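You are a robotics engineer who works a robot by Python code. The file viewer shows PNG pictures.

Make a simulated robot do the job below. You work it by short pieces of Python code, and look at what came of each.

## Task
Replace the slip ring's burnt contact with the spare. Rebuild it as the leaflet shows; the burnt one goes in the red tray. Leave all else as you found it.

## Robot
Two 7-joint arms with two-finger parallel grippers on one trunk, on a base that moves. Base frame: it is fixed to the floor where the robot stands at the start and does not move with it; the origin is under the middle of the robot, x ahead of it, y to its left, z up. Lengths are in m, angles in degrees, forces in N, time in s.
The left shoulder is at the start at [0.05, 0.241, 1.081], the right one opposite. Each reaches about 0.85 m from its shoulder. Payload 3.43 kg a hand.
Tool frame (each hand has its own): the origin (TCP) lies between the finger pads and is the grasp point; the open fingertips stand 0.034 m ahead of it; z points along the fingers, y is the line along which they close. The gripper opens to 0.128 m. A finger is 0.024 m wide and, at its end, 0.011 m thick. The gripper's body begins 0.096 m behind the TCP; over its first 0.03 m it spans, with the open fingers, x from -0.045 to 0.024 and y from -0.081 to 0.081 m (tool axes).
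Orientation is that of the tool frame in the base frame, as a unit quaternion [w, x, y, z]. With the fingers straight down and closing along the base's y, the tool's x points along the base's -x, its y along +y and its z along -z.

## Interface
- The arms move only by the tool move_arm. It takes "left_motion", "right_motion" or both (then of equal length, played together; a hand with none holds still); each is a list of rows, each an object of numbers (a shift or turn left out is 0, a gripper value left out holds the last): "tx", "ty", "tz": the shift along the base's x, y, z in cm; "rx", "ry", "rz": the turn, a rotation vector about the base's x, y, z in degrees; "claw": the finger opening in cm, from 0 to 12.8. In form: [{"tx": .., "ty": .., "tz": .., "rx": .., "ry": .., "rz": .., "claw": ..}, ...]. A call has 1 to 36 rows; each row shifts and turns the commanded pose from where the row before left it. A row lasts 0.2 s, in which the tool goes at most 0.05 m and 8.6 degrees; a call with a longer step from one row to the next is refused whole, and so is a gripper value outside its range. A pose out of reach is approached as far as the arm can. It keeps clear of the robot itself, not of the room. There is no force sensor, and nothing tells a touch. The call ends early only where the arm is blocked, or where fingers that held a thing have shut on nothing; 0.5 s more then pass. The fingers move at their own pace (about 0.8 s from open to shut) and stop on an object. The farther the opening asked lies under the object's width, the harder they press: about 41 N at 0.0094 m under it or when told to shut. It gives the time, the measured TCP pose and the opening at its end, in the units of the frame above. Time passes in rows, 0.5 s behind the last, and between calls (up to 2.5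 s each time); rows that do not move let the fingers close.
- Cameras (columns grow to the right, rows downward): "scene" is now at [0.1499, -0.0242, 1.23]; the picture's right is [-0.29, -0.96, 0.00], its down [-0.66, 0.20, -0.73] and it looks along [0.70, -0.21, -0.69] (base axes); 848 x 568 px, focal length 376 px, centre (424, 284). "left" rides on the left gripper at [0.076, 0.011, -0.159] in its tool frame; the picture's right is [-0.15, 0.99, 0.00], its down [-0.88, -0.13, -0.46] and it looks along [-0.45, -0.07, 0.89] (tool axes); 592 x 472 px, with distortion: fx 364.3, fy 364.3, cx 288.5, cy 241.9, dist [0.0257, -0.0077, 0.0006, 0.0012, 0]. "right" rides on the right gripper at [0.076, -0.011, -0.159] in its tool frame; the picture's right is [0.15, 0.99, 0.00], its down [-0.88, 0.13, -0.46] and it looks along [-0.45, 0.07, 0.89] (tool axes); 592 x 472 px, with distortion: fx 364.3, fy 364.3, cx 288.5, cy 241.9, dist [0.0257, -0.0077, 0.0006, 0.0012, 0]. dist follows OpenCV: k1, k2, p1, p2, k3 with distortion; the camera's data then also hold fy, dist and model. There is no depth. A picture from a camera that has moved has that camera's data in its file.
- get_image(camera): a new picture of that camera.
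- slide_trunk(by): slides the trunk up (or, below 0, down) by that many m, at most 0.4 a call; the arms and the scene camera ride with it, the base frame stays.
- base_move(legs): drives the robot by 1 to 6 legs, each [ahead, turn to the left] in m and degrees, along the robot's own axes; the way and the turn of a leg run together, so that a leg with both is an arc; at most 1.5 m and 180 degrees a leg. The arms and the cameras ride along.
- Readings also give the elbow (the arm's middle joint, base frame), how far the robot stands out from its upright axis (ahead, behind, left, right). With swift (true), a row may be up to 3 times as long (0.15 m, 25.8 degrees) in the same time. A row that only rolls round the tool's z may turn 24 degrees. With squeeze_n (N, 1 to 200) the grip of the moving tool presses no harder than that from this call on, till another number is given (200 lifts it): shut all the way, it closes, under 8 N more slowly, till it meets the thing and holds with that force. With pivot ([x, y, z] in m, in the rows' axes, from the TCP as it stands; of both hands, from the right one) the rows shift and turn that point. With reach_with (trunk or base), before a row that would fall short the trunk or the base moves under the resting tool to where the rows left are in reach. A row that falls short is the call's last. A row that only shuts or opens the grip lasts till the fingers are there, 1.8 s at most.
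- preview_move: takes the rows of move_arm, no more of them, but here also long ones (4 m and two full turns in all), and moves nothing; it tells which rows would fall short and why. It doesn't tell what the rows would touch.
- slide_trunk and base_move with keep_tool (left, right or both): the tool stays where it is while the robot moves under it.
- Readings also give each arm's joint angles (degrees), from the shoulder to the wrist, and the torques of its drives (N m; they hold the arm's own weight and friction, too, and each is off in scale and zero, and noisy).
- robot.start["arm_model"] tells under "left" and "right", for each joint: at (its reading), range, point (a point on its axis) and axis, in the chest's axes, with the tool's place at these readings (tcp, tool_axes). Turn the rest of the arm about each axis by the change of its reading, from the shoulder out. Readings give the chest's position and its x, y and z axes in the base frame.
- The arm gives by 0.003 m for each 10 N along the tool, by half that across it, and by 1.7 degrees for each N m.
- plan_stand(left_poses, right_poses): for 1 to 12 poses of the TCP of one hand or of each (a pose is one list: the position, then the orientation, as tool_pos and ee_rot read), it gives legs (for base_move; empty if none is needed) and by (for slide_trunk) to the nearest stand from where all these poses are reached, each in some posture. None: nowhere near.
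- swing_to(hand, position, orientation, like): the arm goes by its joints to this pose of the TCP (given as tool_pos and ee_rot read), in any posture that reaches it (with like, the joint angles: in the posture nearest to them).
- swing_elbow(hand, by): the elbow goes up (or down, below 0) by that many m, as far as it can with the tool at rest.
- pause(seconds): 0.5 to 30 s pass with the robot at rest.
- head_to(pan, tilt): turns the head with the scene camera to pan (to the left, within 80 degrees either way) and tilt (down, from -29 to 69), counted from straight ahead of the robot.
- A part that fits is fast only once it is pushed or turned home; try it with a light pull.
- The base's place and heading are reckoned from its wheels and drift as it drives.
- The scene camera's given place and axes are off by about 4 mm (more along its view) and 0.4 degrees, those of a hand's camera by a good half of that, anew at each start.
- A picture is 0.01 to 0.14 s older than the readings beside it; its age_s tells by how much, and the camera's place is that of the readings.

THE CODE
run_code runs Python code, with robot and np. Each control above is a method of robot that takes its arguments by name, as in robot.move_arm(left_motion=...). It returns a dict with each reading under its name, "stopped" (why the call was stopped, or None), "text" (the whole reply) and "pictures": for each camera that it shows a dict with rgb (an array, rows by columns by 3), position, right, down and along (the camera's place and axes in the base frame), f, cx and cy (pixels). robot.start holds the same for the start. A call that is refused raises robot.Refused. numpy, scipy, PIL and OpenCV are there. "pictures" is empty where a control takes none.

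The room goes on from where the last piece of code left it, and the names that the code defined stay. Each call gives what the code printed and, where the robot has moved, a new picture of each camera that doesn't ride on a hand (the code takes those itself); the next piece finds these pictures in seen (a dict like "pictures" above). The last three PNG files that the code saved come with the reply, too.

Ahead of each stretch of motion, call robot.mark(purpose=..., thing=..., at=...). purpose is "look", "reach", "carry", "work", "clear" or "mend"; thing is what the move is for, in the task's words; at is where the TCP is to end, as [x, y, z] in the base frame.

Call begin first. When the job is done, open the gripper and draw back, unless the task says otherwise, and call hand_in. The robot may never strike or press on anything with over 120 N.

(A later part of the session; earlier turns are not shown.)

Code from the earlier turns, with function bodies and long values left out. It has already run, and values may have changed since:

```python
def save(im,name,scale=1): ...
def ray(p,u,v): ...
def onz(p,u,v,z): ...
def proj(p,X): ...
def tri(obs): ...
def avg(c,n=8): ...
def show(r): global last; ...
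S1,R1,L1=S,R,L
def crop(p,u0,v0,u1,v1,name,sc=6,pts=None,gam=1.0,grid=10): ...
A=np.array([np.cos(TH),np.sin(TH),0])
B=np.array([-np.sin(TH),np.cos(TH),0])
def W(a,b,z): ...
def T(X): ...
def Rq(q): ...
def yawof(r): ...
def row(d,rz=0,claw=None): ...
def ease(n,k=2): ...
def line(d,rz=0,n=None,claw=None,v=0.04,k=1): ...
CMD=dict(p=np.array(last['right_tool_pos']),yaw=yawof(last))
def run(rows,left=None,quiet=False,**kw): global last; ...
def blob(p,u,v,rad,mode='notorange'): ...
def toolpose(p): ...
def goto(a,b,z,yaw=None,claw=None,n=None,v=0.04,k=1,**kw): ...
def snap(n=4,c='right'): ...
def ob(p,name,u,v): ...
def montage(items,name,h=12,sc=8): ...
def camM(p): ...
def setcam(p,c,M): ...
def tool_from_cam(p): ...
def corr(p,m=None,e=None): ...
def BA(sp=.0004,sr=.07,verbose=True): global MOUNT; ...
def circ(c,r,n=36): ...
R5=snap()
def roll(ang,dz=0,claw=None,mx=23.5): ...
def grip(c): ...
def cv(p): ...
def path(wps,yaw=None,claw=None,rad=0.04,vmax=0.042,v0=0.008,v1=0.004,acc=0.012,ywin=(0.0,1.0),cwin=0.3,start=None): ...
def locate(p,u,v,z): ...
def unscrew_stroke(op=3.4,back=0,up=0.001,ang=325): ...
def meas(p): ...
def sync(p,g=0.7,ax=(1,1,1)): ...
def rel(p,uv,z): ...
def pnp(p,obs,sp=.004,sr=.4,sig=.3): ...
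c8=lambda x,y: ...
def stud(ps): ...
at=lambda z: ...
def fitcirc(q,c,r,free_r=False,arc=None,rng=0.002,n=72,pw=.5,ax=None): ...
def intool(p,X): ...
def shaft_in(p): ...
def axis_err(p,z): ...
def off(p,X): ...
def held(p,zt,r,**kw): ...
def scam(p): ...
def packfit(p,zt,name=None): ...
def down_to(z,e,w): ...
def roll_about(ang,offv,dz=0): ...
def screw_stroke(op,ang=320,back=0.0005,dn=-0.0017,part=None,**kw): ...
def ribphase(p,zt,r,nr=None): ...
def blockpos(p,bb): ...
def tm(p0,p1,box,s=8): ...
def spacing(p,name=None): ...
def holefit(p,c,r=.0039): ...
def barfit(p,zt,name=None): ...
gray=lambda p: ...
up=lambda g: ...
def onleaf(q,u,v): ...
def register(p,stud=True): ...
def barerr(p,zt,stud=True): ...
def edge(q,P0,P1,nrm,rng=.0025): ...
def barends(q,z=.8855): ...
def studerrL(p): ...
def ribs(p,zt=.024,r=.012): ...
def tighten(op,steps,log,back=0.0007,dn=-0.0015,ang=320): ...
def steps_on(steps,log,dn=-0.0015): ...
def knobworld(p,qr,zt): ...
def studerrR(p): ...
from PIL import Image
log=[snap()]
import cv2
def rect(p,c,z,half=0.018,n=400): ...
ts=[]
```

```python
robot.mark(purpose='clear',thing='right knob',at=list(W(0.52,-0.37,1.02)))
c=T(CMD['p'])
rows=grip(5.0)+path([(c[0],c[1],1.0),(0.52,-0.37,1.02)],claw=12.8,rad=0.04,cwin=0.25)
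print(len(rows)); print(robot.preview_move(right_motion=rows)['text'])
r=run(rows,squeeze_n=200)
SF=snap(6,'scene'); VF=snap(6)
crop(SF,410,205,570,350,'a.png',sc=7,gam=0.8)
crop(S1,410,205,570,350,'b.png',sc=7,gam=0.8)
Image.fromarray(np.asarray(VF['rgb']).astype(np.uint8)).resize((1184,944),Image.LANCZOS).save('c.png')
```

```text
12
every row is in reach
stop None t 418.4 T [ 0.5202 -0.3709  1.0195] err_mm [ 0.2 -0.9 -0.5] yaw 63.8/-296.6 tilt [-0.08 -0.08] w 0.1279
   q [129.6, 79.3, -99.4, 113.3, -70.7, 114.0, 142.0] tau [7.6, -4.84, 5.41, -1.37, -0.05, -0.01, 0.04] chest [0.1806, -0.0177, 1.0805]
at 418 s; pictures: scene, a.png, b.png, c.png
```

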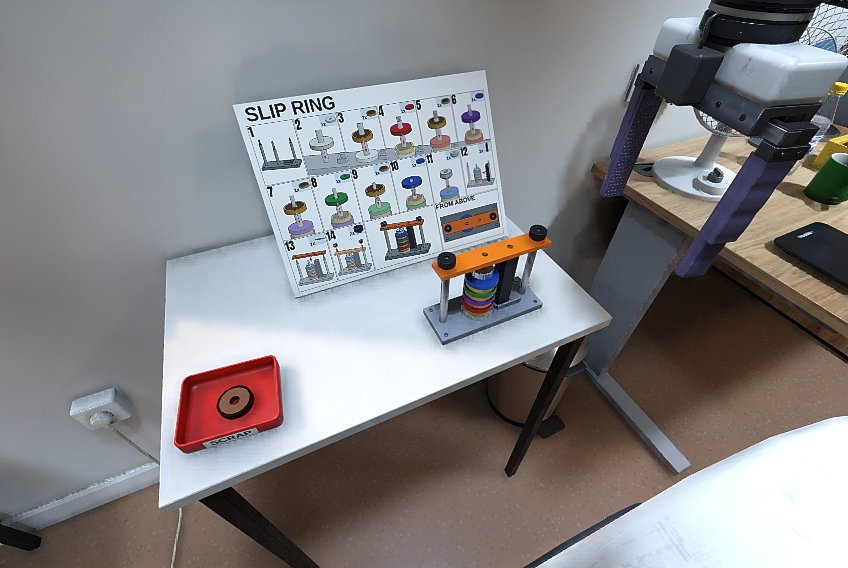

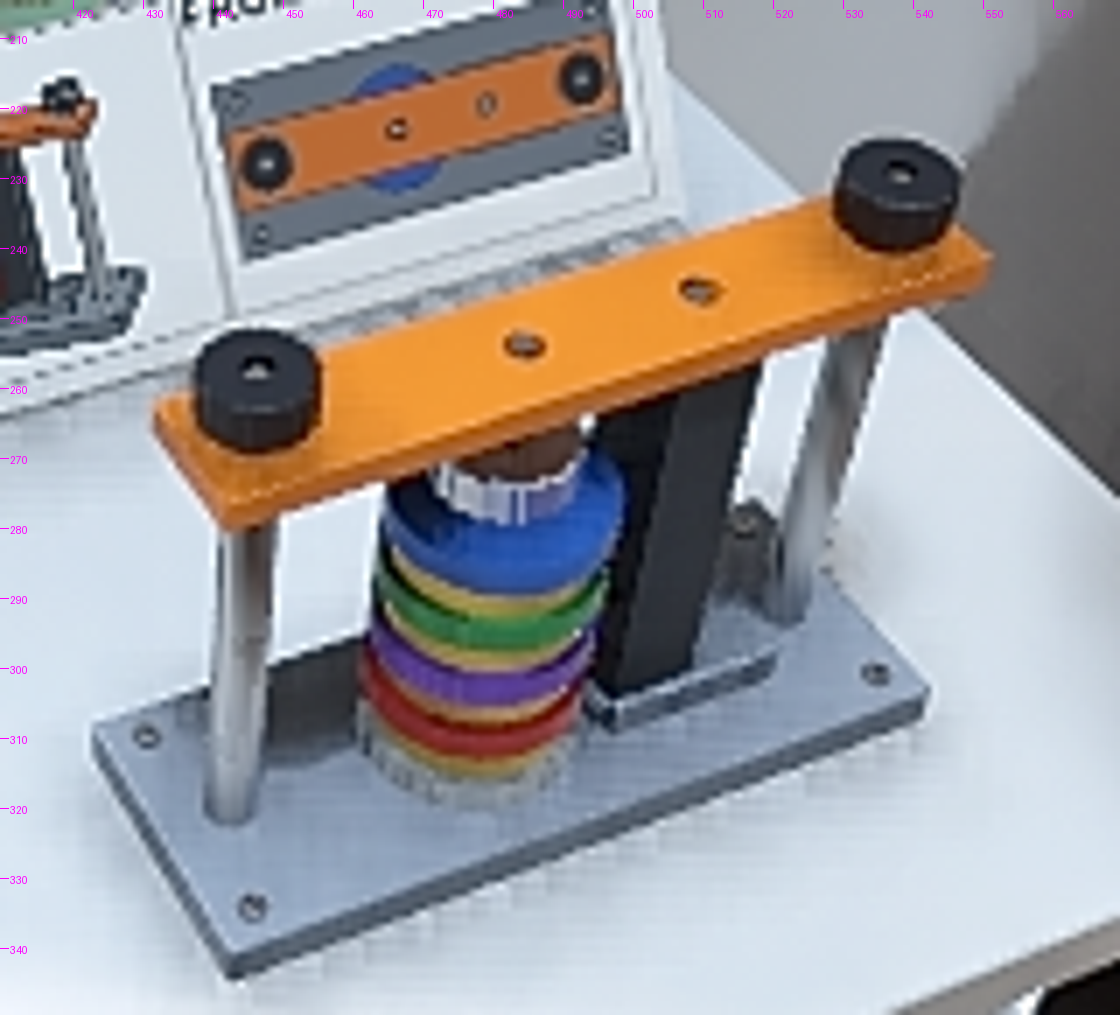

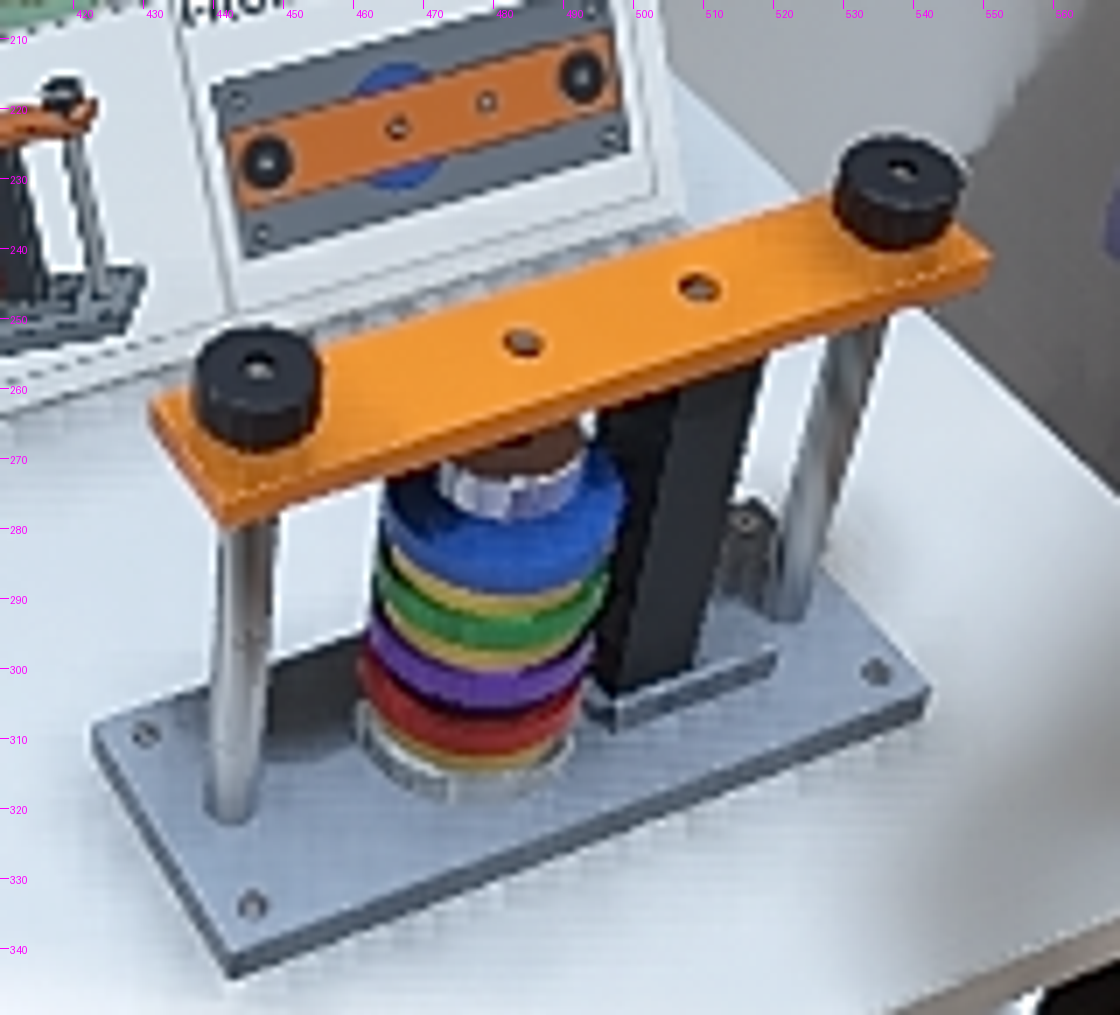

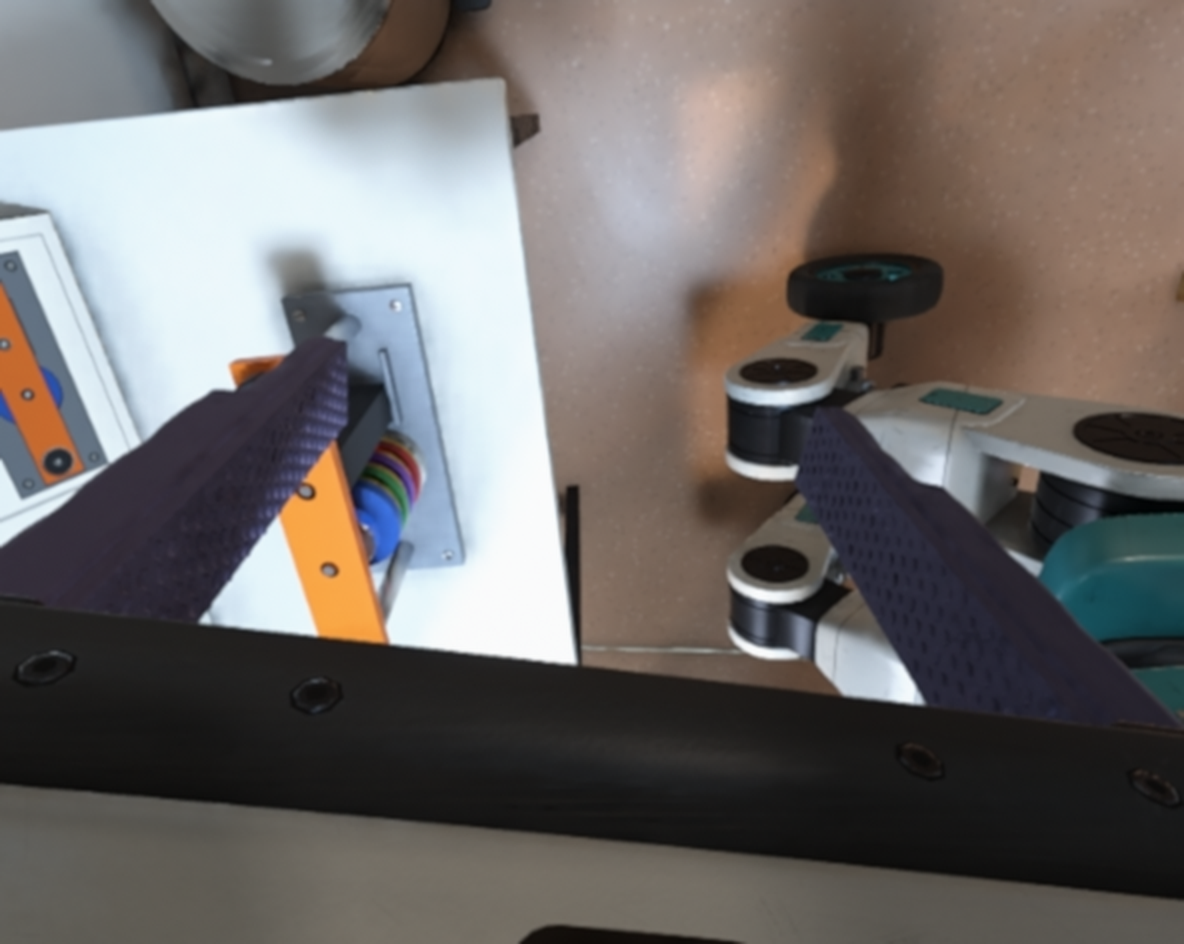

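```python
crop(SF,225,60,515,305,'a.png',sc=5,grid=1000)
Image.fromarray(np.vstack([S1['rgb'],SF['rgb']]).astype(np.uint8)).save('b.png')
```

```text
at 418 s; pictures: a.png, b.png
```

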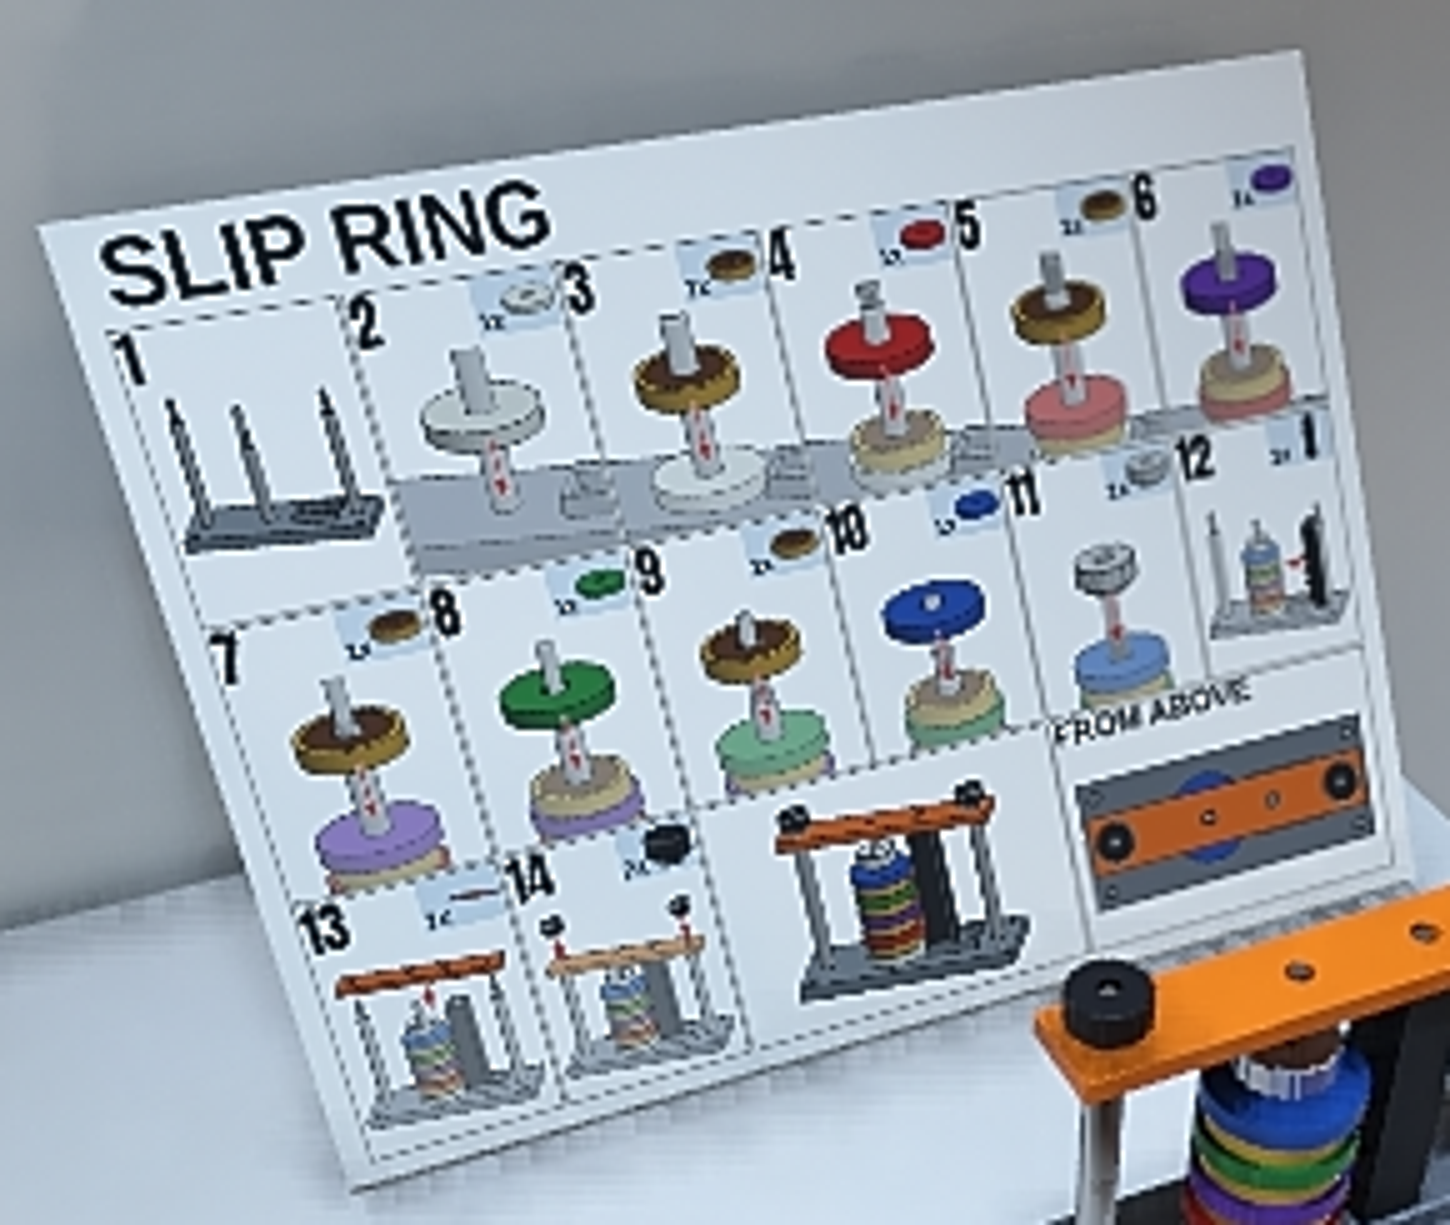

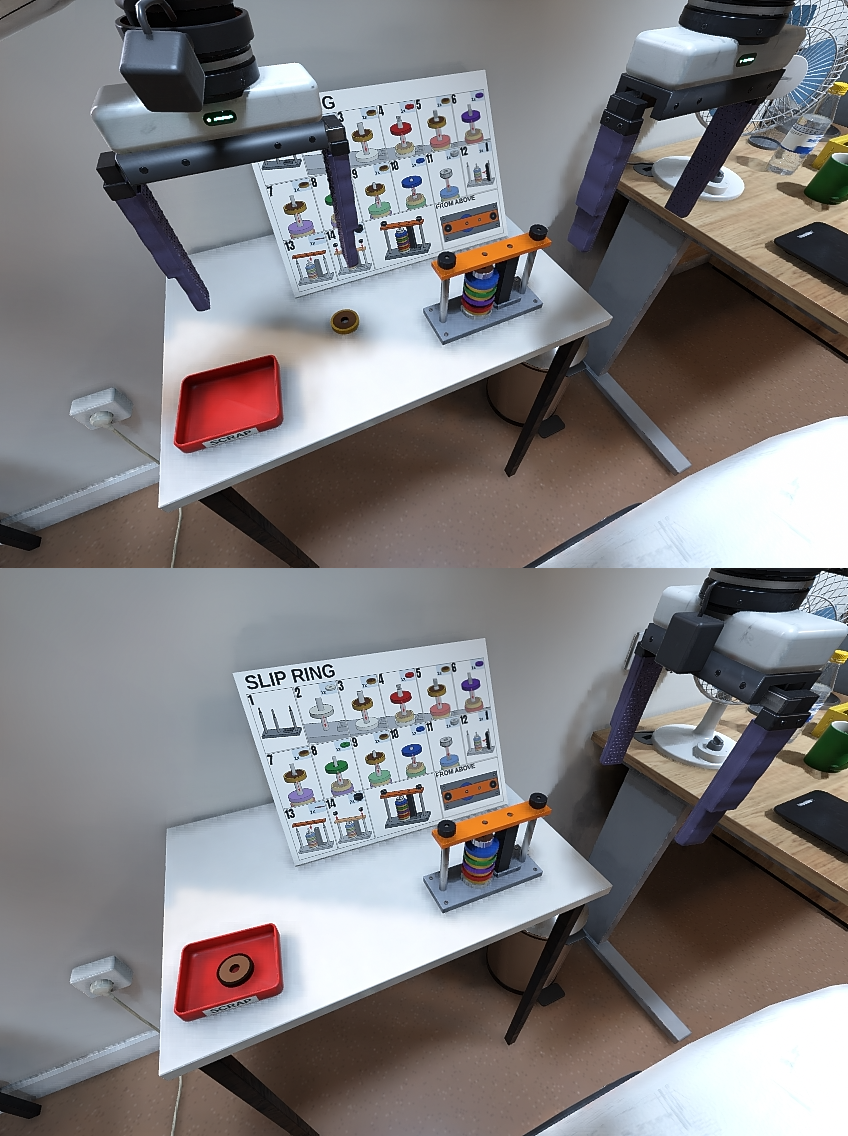

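Request:
hand_in()

```text
Handed in.
```

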